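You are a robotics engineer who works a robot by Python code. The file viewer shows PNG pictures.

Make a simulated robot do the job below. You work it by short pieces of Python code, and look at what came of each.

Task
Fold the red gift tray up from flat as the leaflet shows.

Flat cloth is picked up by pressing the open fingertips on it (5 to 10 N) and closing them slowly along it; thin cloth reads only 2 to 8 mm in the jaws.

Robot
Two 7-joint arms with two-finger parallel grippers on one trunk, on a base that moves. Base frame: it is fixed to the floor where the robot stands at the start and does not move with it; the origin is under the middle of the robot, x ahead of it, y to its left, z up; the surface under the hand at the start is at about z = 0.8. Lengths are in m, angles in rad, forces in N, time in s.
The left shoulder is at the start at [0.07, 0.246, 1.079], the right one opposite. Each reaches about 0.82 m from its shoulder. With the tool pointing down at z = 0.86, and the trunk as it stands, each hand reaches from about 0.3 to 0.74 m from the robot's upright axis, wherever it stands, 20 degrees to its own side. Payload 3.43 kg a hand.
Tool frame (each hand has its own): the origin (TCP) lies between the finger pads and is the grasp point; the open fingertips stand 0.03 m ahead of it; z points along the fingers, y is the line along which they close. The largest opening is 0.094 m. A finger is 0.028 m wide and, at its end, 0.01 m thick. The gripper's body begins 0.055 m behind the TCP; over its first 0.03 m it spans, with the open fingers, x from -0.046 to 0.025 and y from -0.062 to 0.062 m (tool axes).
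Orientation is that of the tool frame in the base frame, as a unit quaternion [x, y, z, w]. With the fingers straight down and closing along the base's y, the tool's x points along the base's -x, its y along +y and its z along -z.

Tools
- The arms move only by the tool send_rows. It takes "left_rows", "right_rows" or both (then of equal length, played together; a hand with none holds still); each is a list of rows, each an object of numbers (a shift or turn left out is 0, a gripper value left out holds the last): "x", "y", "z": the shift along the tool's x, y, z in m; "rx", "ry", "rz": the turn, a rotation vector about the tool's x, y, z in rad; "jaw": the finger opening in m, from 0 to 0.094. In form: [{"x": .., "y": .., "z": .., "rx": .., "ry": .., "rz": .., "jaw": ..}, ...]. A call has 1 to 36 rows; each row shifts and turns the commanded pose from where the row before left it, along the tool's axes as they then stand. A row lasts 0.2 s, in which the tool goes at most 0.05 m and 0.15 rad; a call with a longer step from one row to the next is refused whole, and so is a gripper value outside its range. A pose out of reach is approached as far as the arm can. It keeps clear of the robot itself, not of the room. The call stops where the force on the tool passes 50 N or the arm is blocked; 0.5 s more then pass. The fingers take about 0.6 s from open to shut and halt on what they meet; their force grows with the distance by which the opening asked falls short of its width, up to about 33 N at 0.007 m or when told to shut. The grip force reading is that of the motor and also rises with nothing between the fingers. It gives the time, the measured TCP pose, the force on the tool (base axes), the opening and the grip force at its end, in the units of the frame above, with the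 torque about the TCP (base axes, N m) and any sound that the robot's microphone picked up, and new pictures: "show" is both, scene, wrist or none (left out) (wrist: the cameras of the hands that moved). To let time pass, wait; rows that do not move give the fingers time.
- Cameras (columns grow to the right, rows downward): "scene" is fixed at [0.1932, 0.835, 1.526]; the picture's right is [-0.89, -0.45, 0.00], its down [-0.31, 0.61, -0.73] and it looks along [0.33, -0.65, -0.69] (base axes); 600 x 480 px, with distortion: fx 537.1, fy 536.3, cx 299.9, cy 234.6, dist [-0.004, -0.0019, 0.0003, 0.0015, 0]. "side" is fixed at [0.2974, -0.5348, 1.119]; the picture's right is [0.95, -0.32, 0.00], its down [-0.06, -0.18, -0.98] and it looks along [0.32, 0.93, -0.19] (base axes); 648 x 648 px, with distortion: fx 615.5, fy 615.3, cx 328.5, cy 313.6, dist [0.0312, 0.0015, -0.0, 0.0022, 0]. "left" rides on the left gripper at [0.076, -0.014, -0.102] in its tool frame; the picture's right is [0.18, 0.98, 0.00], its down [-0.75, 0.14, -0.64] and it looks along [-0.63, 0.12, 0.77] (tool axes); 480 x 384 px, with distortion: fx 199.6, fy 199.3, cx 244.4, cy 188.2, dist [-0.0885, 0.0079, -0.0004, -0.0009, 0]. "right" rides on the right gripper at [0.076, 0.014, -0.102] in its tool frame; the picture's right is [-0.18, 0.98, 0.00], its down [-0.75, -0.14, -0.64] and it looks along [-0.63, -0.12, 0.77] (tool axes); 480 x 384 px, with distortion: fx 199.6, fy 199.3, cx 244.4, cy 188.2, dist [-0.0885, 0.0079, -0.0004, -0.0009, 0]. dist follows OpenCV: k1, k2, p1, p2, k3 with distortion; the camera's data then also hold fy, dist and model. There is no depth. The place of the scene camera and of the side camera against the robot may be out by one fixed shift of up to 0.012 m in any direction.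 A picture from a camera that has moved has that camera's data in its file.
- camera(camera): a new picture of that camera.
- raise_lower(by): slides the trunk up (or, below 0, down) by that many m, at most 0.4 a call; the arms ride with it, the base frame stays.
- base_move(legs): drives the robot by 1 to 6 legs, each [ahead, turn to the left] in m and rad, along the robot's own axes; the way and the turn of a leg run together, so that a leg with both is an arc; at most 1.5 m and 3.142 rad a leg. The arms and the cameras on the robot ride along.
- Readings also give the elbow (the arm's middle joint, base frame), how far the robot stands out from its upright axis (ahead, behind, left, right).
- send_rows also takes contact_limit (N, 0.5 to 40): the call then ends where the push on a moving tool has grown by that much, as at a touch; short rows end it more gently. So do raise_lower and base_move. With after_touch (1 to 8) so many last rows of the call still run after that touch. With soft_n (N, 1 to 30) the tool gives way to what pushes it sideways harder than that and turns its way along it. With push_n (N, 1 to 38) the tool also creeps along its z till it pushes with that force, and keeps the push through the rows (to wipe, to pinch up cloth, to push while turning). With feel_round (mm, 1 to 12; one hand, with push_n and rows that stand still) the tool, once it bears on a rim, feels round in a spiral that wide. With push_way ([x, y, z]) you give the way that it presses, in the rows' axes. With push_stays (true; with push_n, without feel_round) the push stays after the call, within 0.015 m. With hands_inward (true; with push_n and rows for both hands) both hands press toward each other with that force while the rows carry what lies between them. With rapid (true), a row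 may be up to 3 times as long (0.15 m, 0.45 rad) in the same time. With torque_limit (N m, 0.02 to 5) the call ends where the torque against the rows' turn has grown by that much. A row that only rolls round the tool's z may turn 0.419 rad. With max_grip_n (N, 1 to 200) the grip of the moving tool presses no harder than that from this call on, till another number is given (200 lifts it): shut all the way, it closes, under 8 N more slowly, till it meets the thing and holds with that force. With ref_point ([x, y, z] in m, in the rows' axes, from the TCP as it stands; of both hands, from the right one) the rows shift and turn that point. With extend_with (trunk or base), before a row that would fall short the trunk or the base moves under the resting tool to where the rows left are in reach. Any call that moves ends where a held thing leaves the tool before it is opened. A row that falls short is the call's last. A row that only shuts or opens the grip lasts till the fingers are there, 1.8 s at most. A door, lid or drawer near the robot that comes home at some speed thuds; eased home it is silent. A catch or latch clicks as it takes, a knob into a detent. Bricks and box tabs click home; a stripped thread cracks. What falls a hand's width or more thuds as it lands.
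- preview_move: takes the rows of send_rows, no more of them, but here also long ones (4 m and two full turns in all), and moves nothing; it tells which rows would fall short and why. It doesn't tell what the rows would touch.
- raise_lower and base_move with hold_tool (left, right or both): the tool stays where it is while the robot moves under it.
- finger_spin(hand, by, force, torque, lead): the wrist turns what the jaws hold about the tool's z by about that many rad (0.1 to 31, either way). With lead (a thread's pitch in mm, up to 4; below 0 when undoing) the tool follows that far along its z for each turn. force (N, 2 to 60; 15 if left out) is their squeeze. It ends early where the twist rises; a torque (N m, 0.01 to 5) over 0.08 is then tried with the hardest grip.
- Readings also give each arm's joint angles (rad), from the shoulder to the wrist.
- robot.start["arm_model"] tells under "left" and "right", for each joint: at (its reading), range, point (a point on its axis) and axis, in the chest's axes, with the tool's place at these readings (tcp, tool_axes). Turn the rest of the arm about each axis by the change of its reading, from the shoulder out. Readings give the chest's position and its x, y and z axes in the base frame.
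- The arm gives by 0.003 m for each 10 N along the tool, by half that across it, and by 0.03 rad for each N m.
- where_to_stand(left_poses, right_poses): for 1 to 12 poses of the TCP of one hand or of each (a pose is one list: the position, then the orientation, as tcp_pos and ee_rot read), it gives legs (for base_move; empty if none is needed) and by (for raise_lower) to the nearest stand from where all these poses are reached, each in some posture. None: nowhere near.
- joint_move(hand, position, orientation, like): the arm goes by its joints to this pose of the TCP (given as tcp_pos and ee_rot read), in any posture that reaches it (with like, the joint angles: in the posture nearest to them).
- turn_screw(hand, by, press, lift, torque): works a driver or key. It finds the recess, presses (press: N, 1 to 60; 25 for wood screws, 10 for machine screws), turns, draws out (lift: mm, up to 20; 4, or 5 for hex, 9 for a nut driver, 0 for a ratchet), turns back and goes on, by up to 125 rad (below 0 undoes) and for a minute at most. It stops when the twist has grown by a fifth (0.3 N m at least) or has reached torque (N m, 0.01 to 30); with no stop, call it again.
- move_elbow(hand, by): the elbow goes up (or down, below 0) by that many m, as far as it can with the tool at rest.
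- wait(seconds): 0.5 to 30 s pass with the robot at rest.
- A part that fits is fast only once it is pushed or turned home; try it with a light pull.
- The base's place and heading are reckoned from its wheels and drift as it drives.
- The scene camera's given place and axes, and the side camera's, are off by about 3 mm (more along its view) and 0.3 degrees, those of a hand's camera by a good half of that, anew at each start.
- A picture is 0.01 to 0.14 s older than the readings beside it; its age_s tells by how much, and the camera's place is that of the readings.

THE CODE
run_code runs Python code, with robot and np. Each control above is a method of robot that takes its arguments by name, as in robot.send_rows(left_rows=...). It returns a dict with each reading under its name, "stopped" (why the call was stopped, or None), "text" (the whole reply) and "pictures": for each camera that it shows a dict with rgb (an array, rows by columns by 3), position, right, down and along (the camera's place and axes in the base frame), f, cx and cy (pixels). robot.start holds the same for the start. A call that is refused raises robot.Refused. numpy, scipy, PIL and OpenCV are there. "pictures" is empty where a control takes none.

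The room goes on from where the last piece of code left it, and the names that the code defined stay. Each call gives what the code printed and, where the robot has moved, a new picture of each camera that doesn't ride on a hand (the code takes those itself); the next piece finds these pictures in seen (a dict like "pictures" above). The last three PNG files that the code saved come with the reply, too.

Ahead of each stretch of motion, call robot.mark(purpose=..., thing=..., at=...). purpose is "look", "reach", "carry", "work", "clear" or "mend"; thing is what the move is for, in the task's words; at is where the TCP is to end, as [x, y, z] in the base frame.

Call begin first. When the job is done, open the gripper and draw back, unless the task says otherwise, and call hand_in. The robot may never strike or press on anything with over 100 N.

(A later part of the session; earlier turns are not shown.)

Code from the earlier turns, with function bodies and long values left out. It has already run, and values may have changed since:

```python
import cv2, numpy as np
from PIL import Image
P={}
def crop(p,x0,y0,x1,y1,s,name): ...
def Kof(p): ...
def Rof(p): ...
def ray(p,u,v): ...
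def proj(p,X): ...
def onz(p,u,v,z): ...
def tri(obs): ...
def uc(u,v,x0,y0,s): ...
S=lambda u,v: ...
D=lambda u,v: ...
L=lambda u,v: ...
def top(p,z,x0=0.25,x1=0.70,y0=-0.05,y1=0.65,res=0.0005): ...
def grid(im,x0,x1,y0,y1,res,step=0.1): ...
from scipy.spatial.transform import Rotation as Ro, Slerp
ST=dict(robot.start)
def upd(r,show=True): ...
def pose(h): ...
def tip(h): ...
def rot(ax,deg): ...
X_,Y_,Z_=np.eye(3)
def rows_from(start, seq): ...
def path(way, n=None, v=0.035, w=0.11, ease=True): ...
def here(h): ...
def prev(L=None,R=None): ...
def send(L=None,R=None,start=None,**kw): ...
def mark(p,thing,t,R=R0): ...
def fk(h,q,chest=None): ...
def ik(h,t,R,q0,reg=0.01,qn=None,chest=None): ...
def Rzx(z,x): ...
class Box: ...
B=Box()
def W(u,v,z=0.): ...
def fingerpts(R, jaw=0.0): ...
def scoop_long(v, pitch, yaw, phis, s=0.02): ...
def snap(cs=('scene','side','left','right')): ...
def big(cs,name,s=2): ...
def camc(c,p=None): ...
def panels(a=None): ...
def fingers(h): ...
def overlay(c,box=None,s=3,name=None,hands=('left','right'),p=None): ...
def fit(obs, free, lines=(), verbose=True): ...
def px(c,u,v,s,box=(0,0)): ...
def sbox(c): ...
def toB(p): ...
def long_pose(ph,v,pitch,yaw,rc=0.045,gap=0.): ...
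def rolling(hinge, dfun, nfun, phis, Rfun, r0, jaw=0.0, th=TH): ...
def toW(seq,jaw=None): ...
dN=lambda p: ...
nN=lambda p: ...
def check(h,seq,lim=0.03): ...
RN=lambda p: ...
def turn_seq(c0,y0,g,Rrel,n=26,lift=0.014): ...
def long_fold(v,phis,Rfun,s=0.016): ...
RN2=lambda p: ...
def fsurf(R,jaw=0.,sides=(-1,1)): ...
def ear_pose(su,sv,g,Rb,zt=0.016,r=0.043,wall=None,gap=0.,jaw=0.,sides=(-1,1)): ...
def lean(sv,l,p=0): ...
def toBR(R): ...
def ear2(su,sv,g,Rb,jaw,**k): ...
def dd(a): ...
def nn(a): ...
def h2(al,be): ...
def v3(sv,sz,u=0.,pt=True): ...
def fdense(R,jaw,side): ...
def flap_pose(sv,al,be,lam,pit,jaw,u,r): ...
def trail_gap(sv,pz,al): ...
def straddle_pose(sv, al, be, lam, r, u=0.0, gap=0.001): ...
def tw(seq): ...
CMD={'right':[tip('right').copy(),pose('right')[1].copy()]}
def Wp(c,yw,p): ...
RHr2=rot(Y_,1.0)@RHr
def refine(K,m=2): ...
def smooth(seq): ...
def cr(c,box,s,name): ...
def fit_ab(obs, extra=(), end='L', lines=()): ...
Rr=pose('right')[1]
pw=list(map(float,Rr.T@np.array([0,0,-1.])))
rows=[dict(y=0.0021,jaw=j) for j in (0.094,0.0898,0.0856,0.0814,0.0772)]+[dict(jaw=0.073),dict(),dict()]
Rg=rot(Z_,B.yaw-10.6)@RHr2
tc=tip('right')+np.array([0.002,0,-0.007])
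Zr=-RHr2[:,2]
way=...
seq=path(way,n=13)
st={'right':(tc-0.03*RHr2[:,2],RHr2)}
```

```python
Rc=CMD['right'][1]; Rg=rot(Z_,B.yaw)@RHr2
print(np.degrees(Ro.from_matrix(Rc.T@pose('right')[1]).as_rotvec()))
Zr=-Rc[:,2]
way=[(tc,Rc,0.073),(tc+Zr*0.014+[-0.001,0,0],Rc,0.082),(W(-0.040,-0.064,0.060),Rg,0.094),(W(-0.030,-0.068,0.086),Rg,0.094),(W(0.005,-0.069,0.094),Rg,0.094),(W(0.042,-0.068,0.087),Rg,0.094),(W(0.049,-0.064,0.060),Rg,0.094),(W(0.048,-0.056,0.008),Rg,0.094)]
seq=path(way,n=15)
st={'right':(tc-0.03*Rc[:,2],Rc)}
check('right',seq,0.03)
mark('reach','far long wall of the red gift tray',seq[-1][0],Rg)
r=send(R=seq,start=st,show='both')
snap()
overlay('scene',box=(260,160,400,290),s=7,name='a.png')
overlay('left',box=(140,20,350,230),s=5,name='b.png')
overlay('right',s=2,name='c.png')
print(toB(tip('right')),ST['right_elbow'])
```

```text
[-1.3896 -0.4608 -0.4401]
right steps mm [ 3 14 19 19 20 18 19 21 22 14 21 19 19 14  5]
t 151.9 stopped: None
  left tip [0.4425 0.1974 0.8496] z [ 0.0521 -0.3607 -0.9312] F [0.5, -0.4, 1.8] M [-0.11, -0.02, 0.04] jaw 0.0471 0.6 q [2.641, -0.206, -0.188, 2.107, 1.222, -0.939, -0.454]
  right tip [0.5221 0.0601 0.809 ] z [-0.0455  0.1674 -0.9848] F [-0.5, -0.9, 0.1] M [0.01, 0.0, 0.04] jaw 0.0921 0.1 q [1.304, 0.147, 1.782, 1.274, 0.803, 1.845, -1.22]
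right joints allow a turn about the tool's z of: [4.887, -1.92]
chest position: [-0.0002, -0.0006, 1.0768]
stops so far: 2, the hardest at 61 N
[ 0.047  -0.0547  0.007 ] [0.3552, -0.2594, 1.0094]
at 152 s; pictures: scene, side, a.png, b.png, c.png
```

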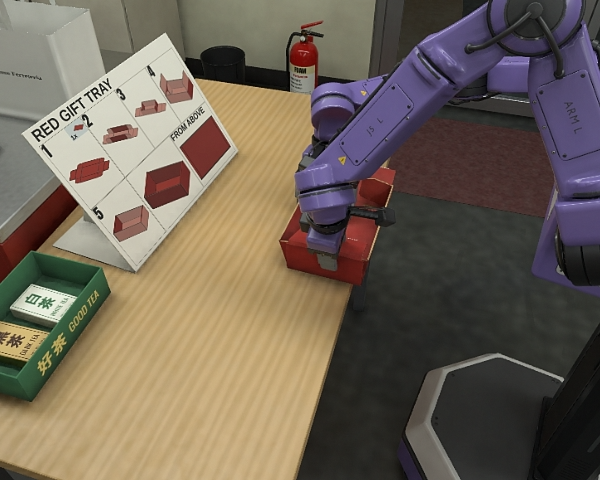

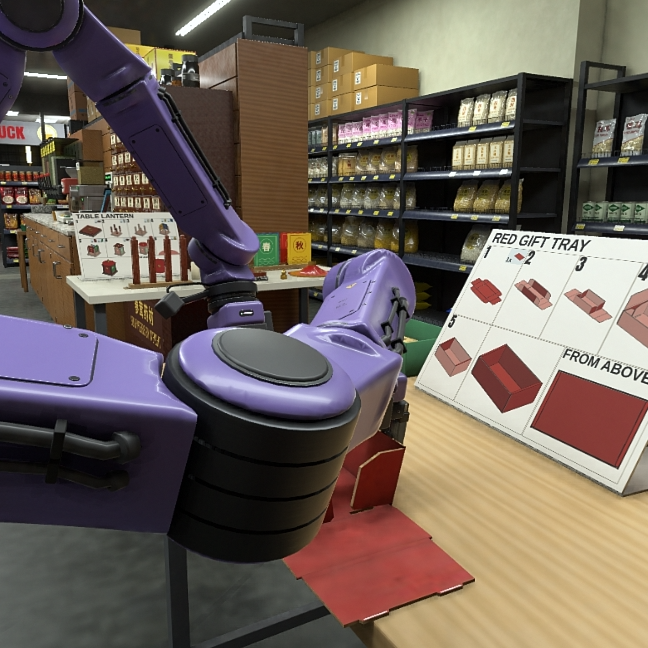

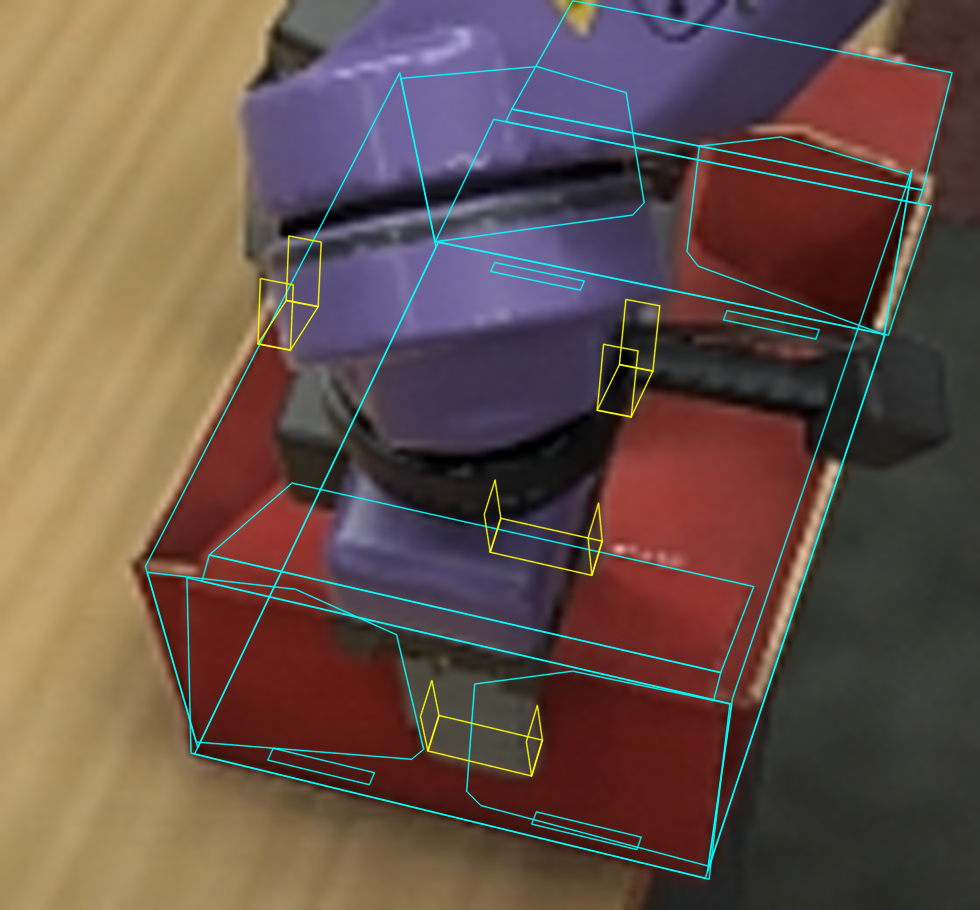

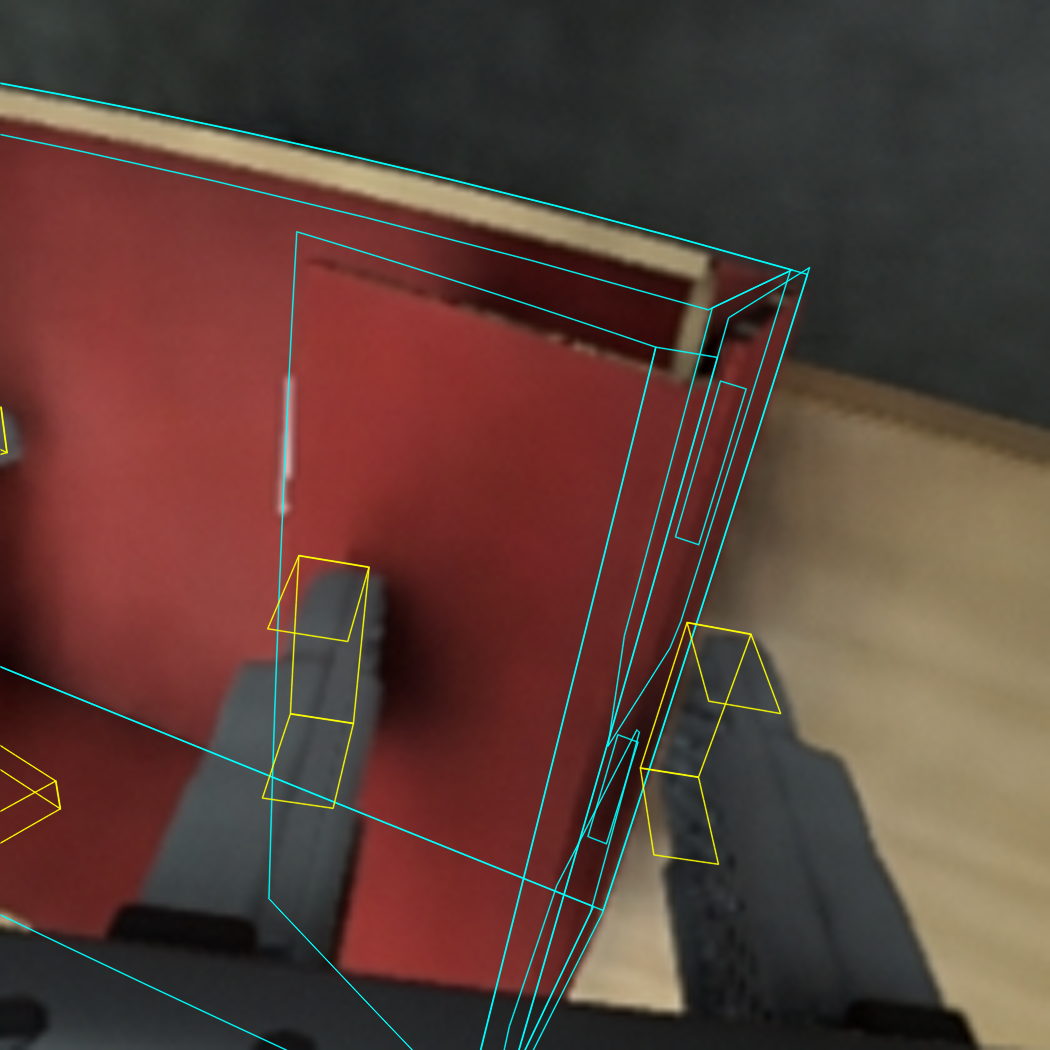

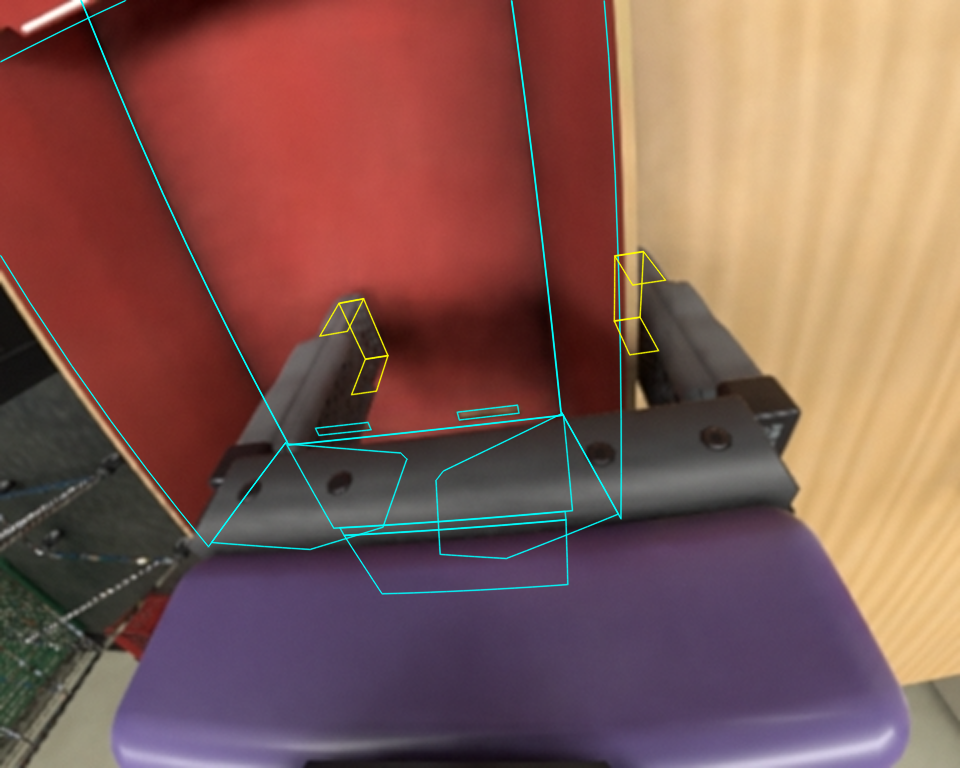

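```python
B.a['N']=82.5
Rr=pose('right')[1]; pw=list(map(float,Rr.T@np.array([0,0,-1.])))
CMD['right']=[tip('right').copy(),Rg]
rows=[dict(z=0.004,jaw=0.094),dict(z=0.002)]+[dict(y=-0.002,jaw=j) for j in (0.094,0.09,0.086,0.082,0.078)]+[dict(jaw=0.074),dict(),dict()]
mark('work','far long wall of the red gift tray',tip('right')-0.010*Rr[:,1]-[0,0,0.005],Rr)
r=upd(robot.send_rows(right_rows=rows,push_n=16,push_way=pw,push_stays=True,show='both'))
snap()
B.a['F']=89
overlay('scene',box=(260,160,400,290),s=7,name='a.png')
overlay('left',s=2,name='b.png')
overlay('right',s=2,name='c.png')
print(toB(tip('right')))
```

```text
t 154.1 stopped: None
  left tip [0.4432 0.1983 0.8503] z [ 0.0538 -0.3569 -0.9326] F [0.5, -0.5, 1.4] M [-0.02, -0.01, -0.04] jaw 0.0467 0.6 q [2.641, -0.206, -0.188, 2.107, 1.222, -0.939, -0.454]
  right tip [0.5151 0.059  0.8034] z [-0.0518  0.16   -0.9858] F [5.8, 0.2, 16.6] M [-0.29, 0.49, 0.07] jaw 0.0733 0.0 q [1.297, 0.159, 1.772, 1.306, 0.805, 1.845, -1.196]
right joints allow a turn about the tool's z of: [4.887, -1.92]
chest position: [-0.0017, 0.0, 1.0769]
stops so far: 2, the hardest at 61 N
[ 0.0399 -0.0548  0.0014]
at 154 s; pictures: scene, side, a.png, b.png, c.png
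```

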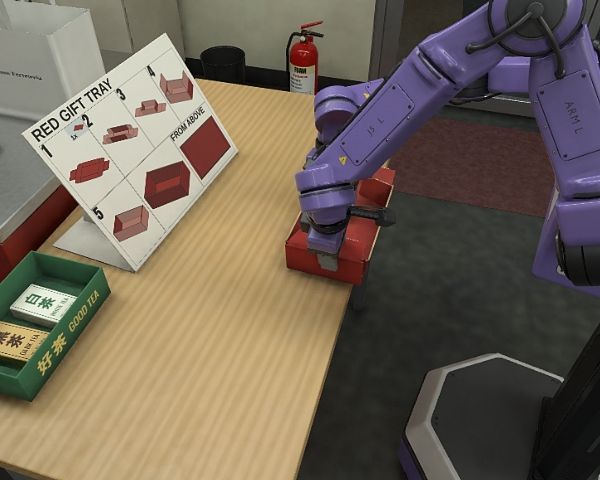

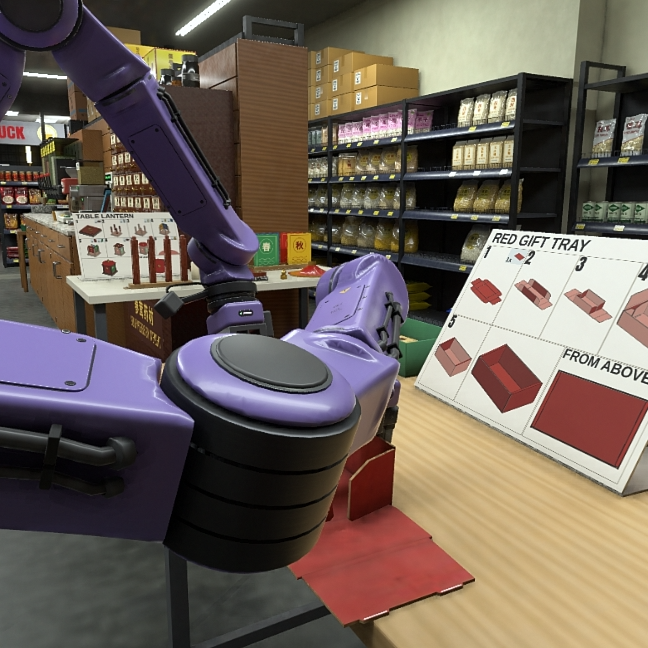

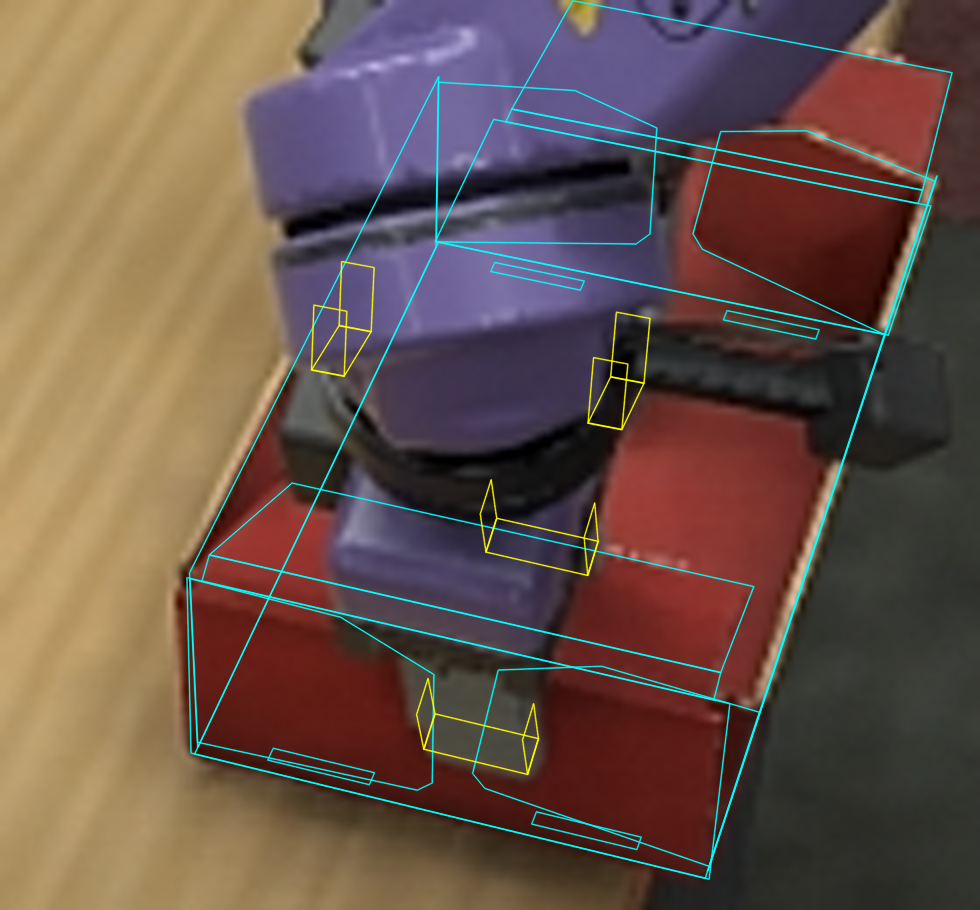

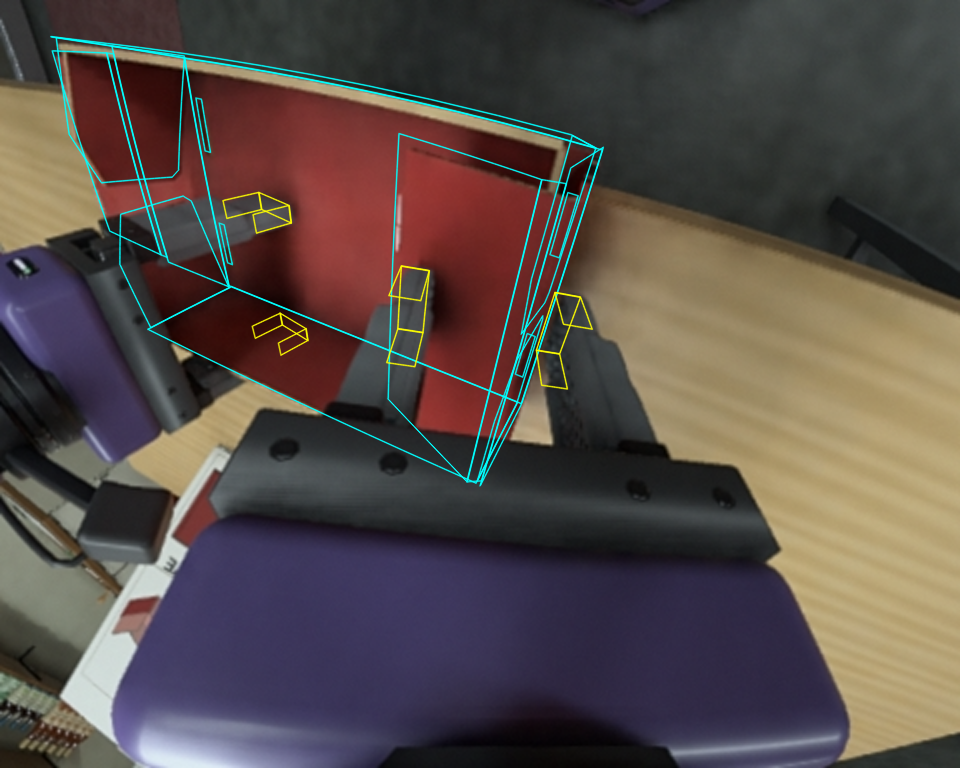

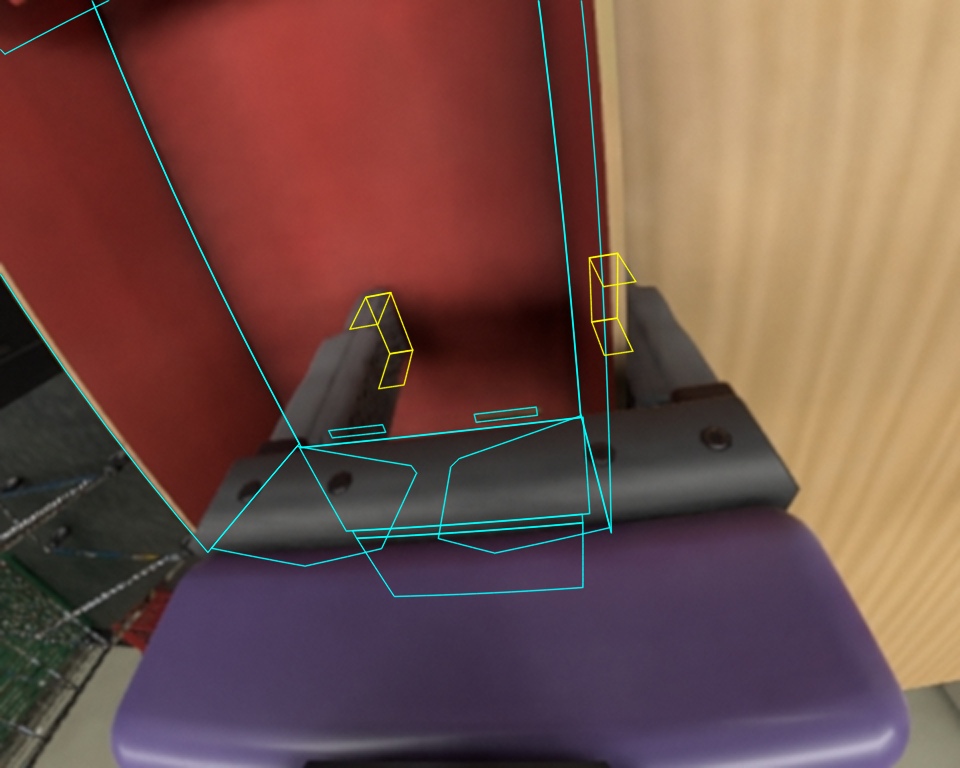

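```python
B.c[:2]=[0.469,0.1072]; B.a['F']=87
t0=toB(tip('left')); print(t0)
U=t0[0]
K2=[(89,124,16,.040),(89,137,10,.041),(89,150,5,.042)]
seqb=[(t0,toBR(pose('left')[1]),0.047)]+[straddle_pose(1,*k,u=U) for k in K2]
for p in seqb: print(np.round(p[0],4),round(p[2],4))
seqb=path(seqb,n=7,ease=False)
# jaw in steps of 3 mm or more
js=[None,None,0.0438,None,0.0405,0.037,0.0338]
seqb=[(p[0],p[1],j) for p,j in zip(seqb,js)]
seq=tw(seqb); check('left',seq,0.012)
mark('work','left inner wall of the red gift tray',seq[-1][0],seq[-1][1])
r=send(L=seq,contact_limit=22,show='both')
snap()
B.a.update(L=89,Ls=72,Li=72)
overlay('scene',box=(260,160,400,290),s=7,name='a.png')
cr('left',(140,20,350,230),5,'b.png')
cr('right',(0,0,480,384),2,'c.png')
print(toB(tip('left')))
```

```text
[-0.0119  0.0939  0.0483]
[-0.0119  0.0939  0.0483] 0.047
[-0.0119  0.0947  0.0407] 0.0466
[-0.0119  0.0968  0.0347] 0.0412
[-0.0119  0.0998  0.029 ] 0.0344
left steps mm [4 3 3 2 3 3 3]
t 156.5 stopped: None
  left tip [0.4401 0.2038 0.8321] z [ 0.0144 -0.0851 -0.9963] F [0.5, -0.3, 2.4] M [-0.09, 0.02, -0.02] jaw 0.0346 0.5 q [2.648, -0.164, -0.005, 2.077, 0.602, -0.682, 0.042]
  right tip [0.5151 0.059  0.8034] z [-0.0515  0.163  -0.9853] F [5.3, -0.3, 15.8] M [-0.23, 0.47, 0.05] jaw 0.0733 0.1 q [1.297, 0.161, 1.772, 1.306, 0.805, 1.847, -1.194]
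left joints allow a turn about the tool's z of: [4.538, -0.698]
chest position: [-0.0009, -0.0001, 1.0777]
stops so far: 2, the hardest at 61 N
[-0.0141  0.0999  0.0301]
at 157 s; pictures: scene, side, a.png, b.png, c.png
```

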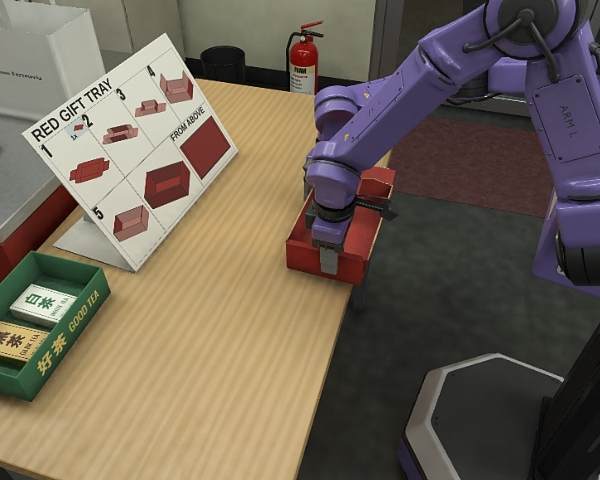

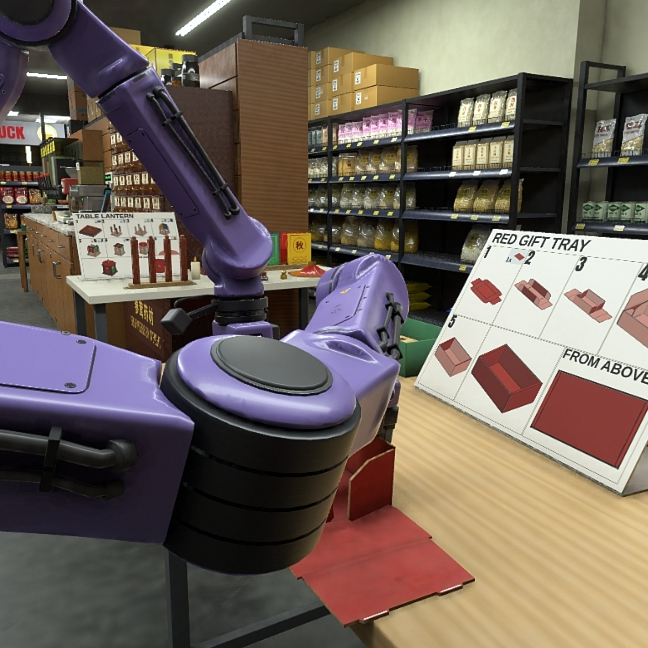

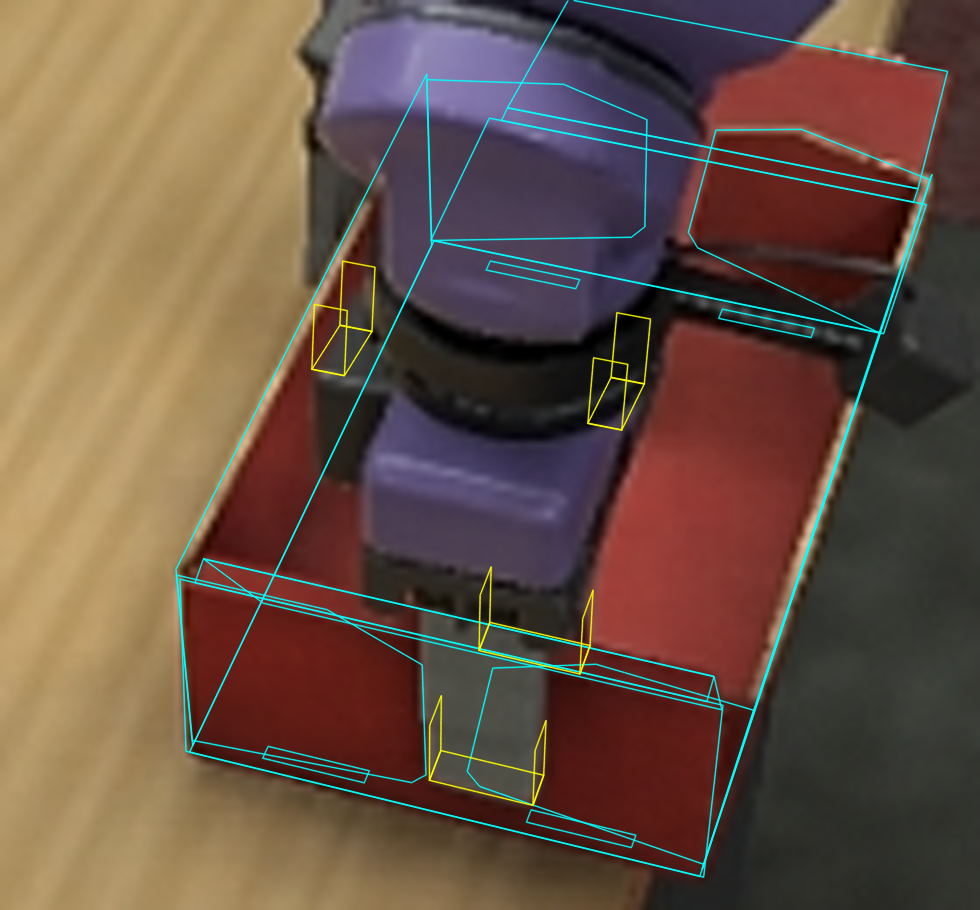

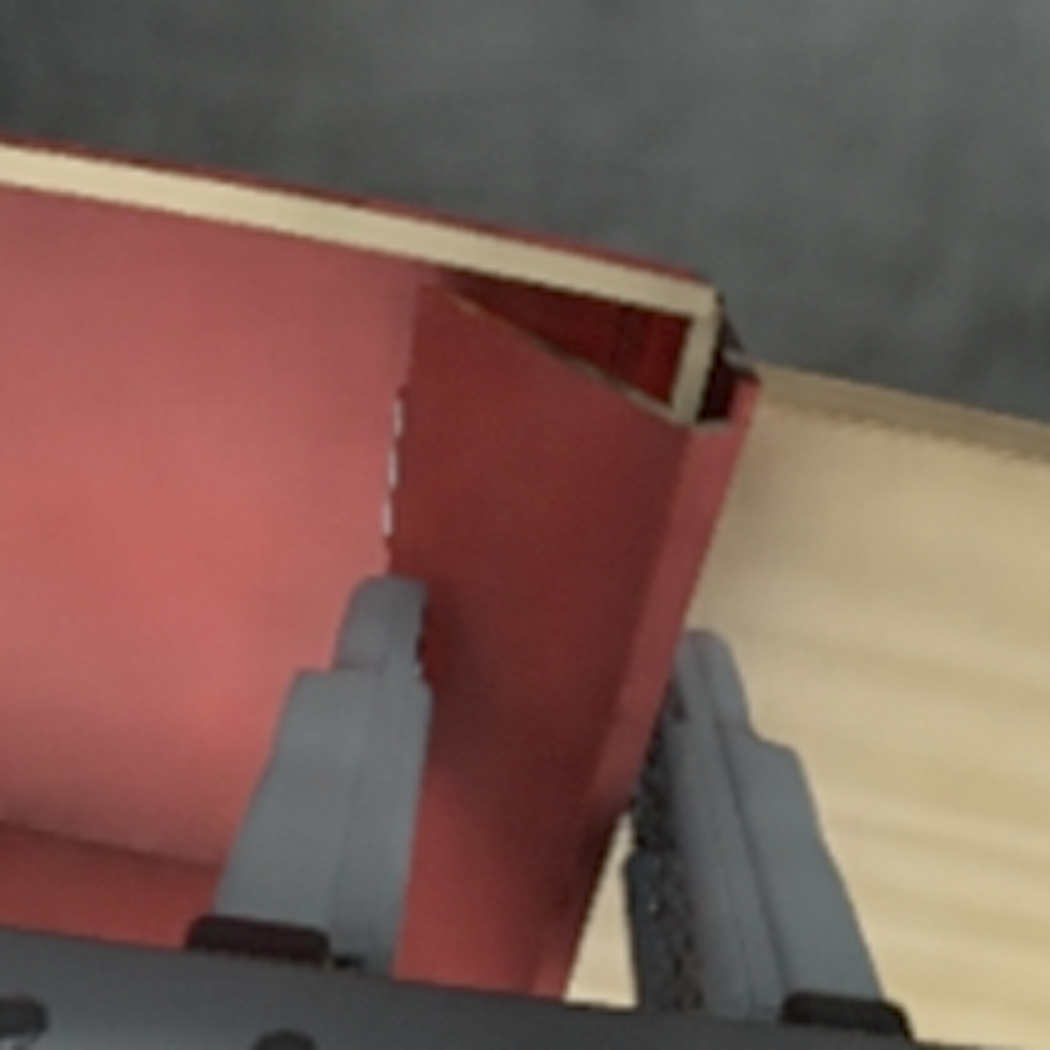

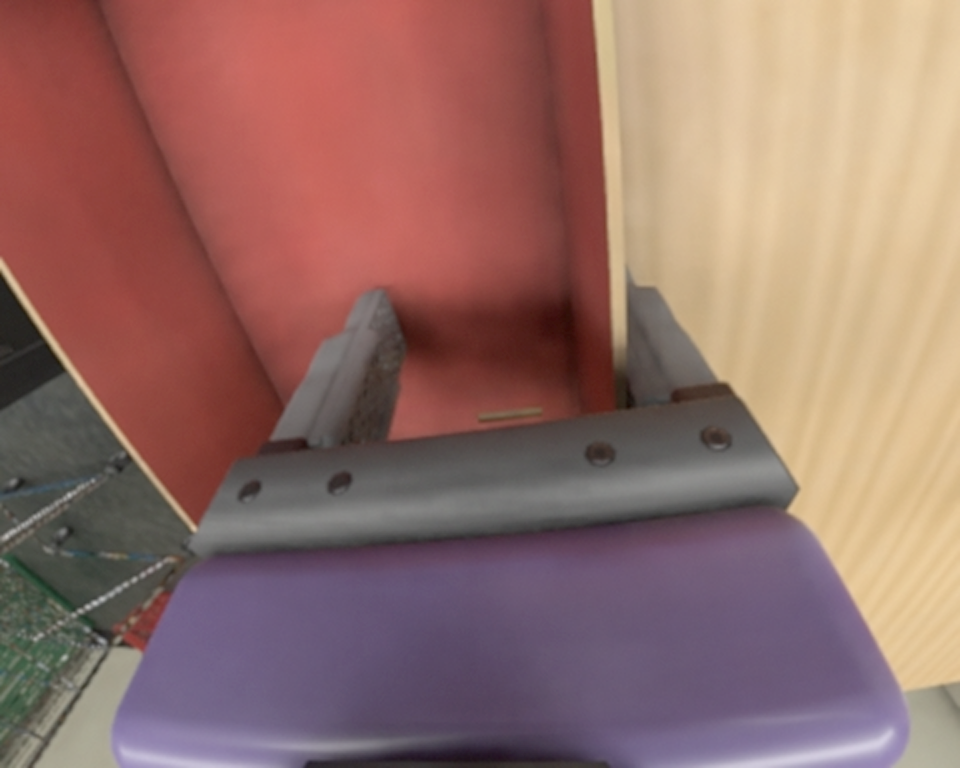

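```python
t0=toB(tip('left')); U=t0[0]
seqb=[(np.array([U,v,z]),lean(1,l),j) for v,z,l,j in [(0.1020,0.0292,3.5,0.034),(0.1042,0.0284,2,0.030),(0.1064,0.028,1,0.0255),(0.1087,0.028,0,0.021),(0.1087,0.028,0,0.0165),(0.1087,0.028,0,None)]]
seq=tw(seqb); check('left',seq,0.012)
mark('work','left inner wall of the red gift tray',seq[-1][0],seq[-1][1])
r=send(L=seq,contact_limit=15,max_grip_n=18,show='both')
snap()
B.a.update(L=90,Ls=80,Li=92)
overlay('scene',box=(260,160,400,290),s=7,name='a.png')
cr('left',(190,40,330,200),7,'b.png')
overlay('left',box=(190,40,330,200),s=7,name='c.png')
print(toB(tip('left')))
```

```text
left steps mm [2 2 2 2 0 0]
t 158.3 stopped: None
  left tip [0.4392 0.2115 0.8288] z [-0.0017 -0.0041 -1.    ] F [1.1, -4.3, -1.6] M [-0.14, -0.02, 0.01] jaw 0.0175 2.7 q [2.639, -0.213, 0.0, 2.065, 0.525, -0.693, 0.141]
  right tip [0.5146 0.0592 0.8035] z [-0.0558  0.164  -0.9849] F [4.9, 0.8, 17.0] M [-0.21, 0.5, 0.01] jaw 0.0733 0.1 q [1.297, 0.161, 1.773, 1.307, 0.805, 1.847, -1.192]
left joints allow a turn about the tool's z of: [4.538, -0.349]
chest position: [-0.0007, -0.0002, 1.0775]
stops so far: 2, the hardest at 61 N
[-0.0138  0.1076  0.0268]
at 158 s; pictures: scene, side, a.png, b.png, c.png
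```

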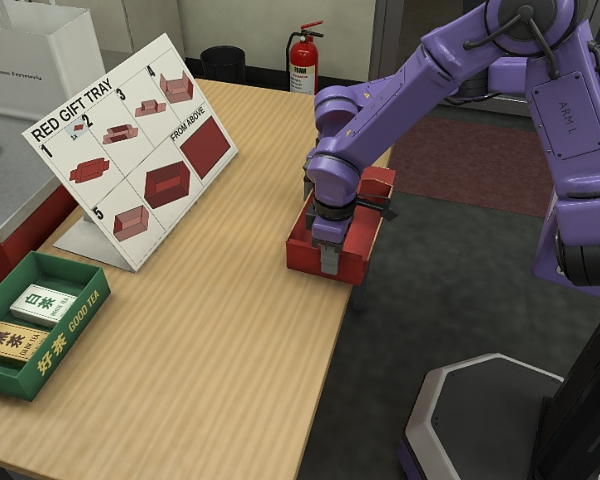

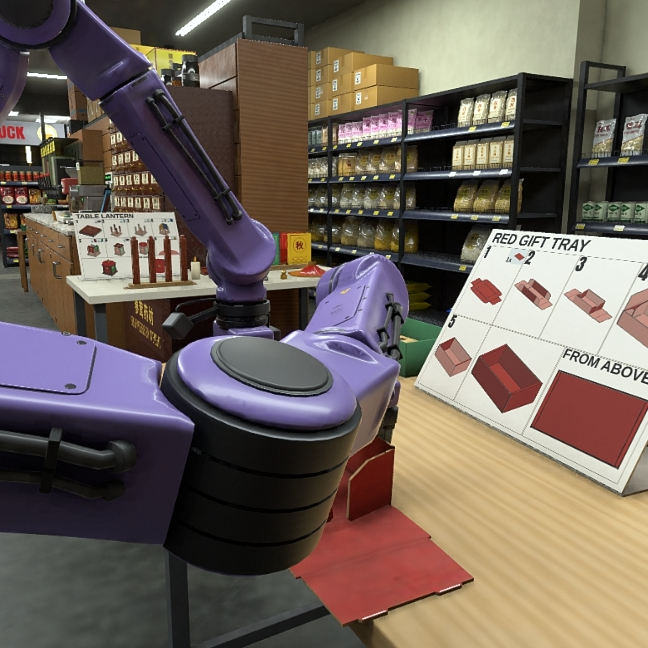

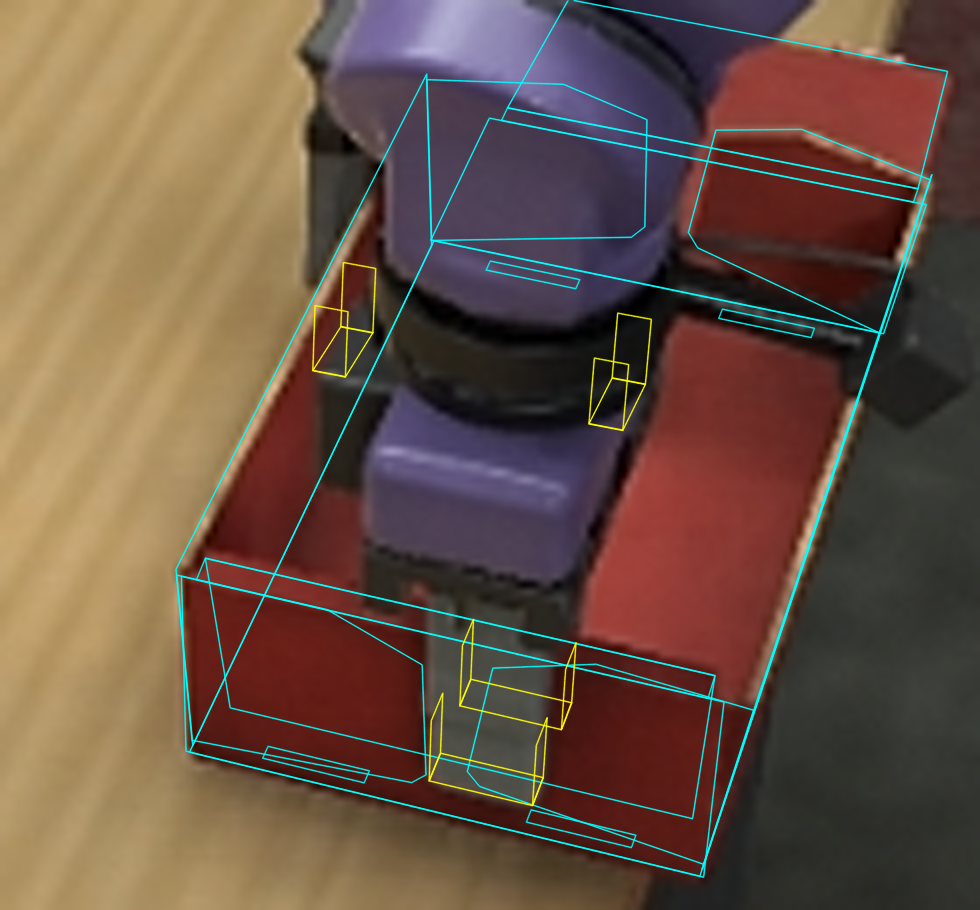

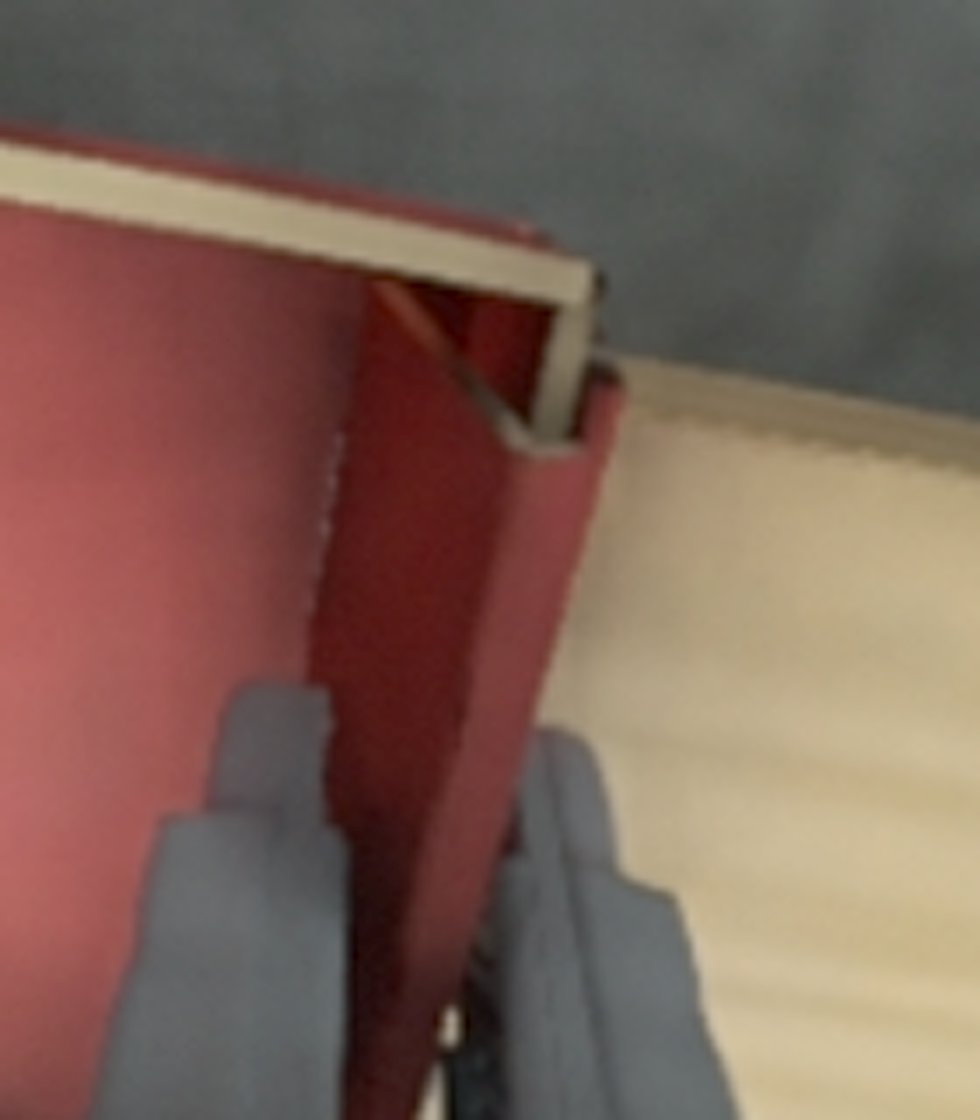

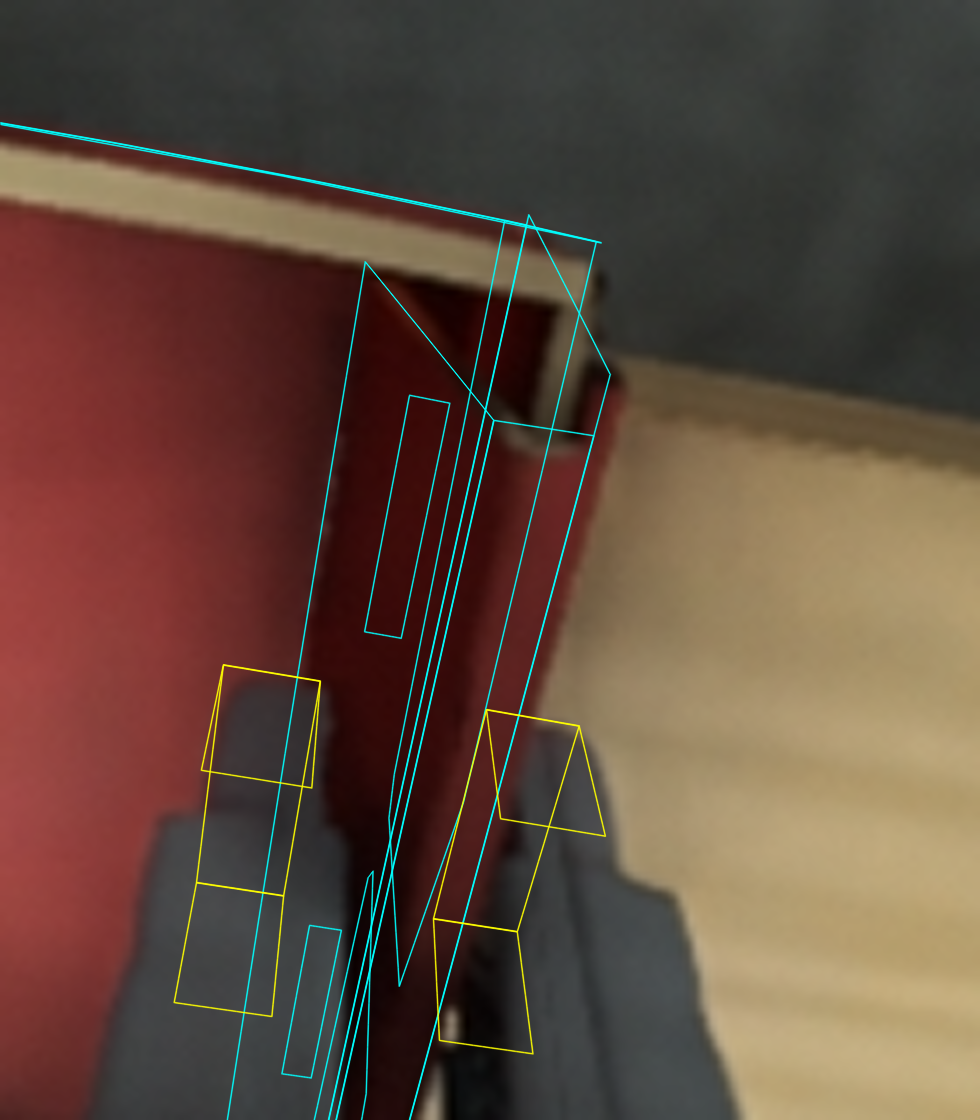

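```python
Rl=pose('left')[1]; sy=np.sign(toBR(Rl)[1,1])
rows=[dict(y=sy*0.001,jaw=0.0125),dict(y=sy*0.001,jaw=0.008),dict(),dict()]
mark('work','left inner wall and its tabs',tip('left')+sy*0.002*Rl[:,1],Rl)
r=upd(robot.send_rows(left_rows=rows,max_grip_n=18,show='both'))
snap()
cr('left',(190,40,330,200),7,'b.png')
print(toB(tip('left')))
```

```text
t 159.2 stopped: None
  left tip [0.4392 0.2123 0.8283] z [-0.0017 -0.0041 -1.    ] F [1.3, -6.1, 0.2] M [-0.16, -0.12, -0.04] jaw 0.0132 16.0 q [2.639, -0.211, -0.002, 2.068, 0.522, -0.686, 0.136]
  right tip [0.5135 0.0591 0.8029] z [-0.0545  0.1655 -0.9847] F [2.7, 2.7, 16.0] M [-0.19, 0.54, -0.06] jaw 0.0734 0.0 q [1.295, 0.157, 1.773, 1.306, 0.806, 1.845, -1.19]
left joints allow a turn about the tool's z of: [4.538, -0.349]
chest position: [-0.001, -0.0003, 1.0775]
stops so far: 2, the hardest at 61 N
[-0.0137  0.1083  0.0263]
at 159 s; pictures: scene, side, b.png
```

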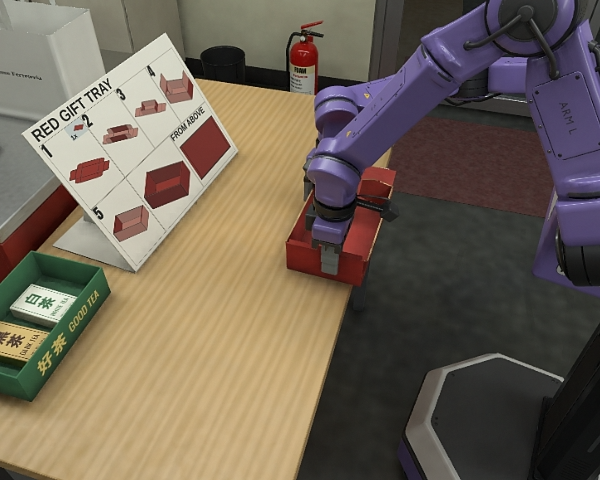

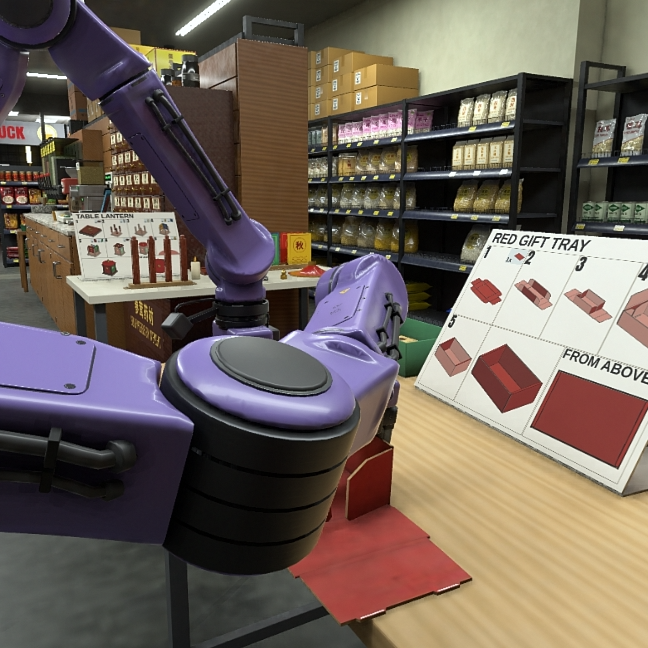

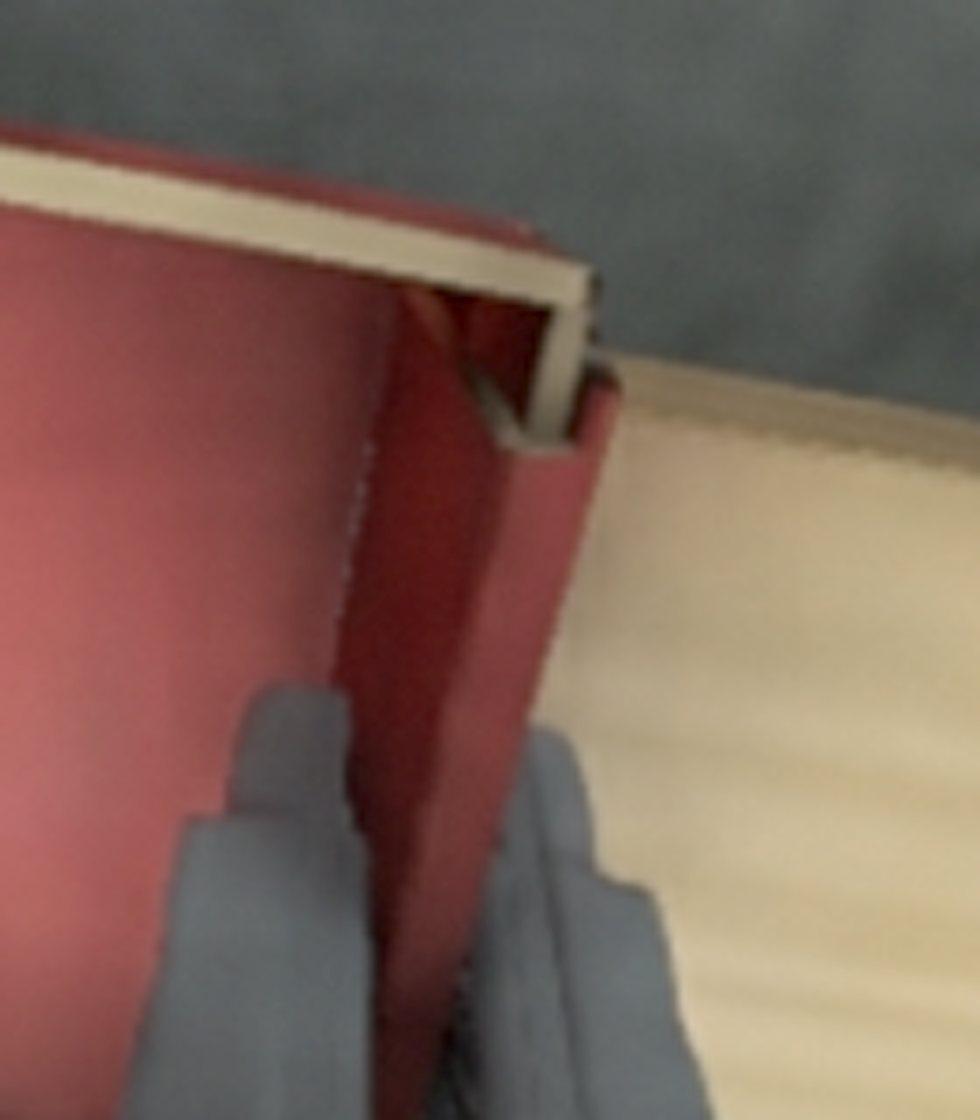

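```python
print([k for k in r if 'sound' in k or 'hear' in k]); print(r['text'][-600:])
ims=[robot.camera(camera='left')['pictures']['left']['rgb'].astype(float) for _ in range(8)]
P['left']['rgb']=np.clip(np.mean(ims,0),0,255).astype(np.uint8)
def cr(c,box,s,name,g=0.7):
    x0,y0,x1,y1=box; im=cv2.resize(np.ascontiguousarray(P[c]['rgb'][y0:y1,x0:x1]),None,fx=s,fy=s,interpolation=cv2.INTER_CUBIC)
    im=(255*(im/255.)**g).astype(np.uint8); Image.fromarray(im).save(name)
cr('left',(225,60,295,140),13,'a.png',0.55)
overlay('left',s=2,name='b.png')
cr('left',(200,120,300,220),10,'c.png',0.55)
```

```text
[]
ce: [2.88, 1.7, 16.17]
right_still pressing with: 16
right_moment: [-0.19, 0.54, -0.06]
right_grip_width: 0.0734
right_grasp_force: 0.0
right_joint angles: [1.295, 0.157, 1.773, 1.306, 0.806, 1.845, -1.19]
right_elbow: [0.35, -0.2636, 0.9993]
left joints allow a turn about the tool's z of: [4.538, -0.349]
trunk travel left (down, up): [-0.656, 0.184]
robot x, y, heading: [-0.0015, 0.0011, -0.004]
stands out: [0.58, 0.272, 0.31, 0.334]
chest position: [-0.001, -0.0003, 1.0775]
chest axes: [[1.0, -0.0001, 0.001], [0.0001, 1.0, 0.0007], [-0.001, -0.0007, 1.0]]
stops so far: 2, the hardest at 61 N
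at 159 s; pictures: a.png, b.png, c.png
```

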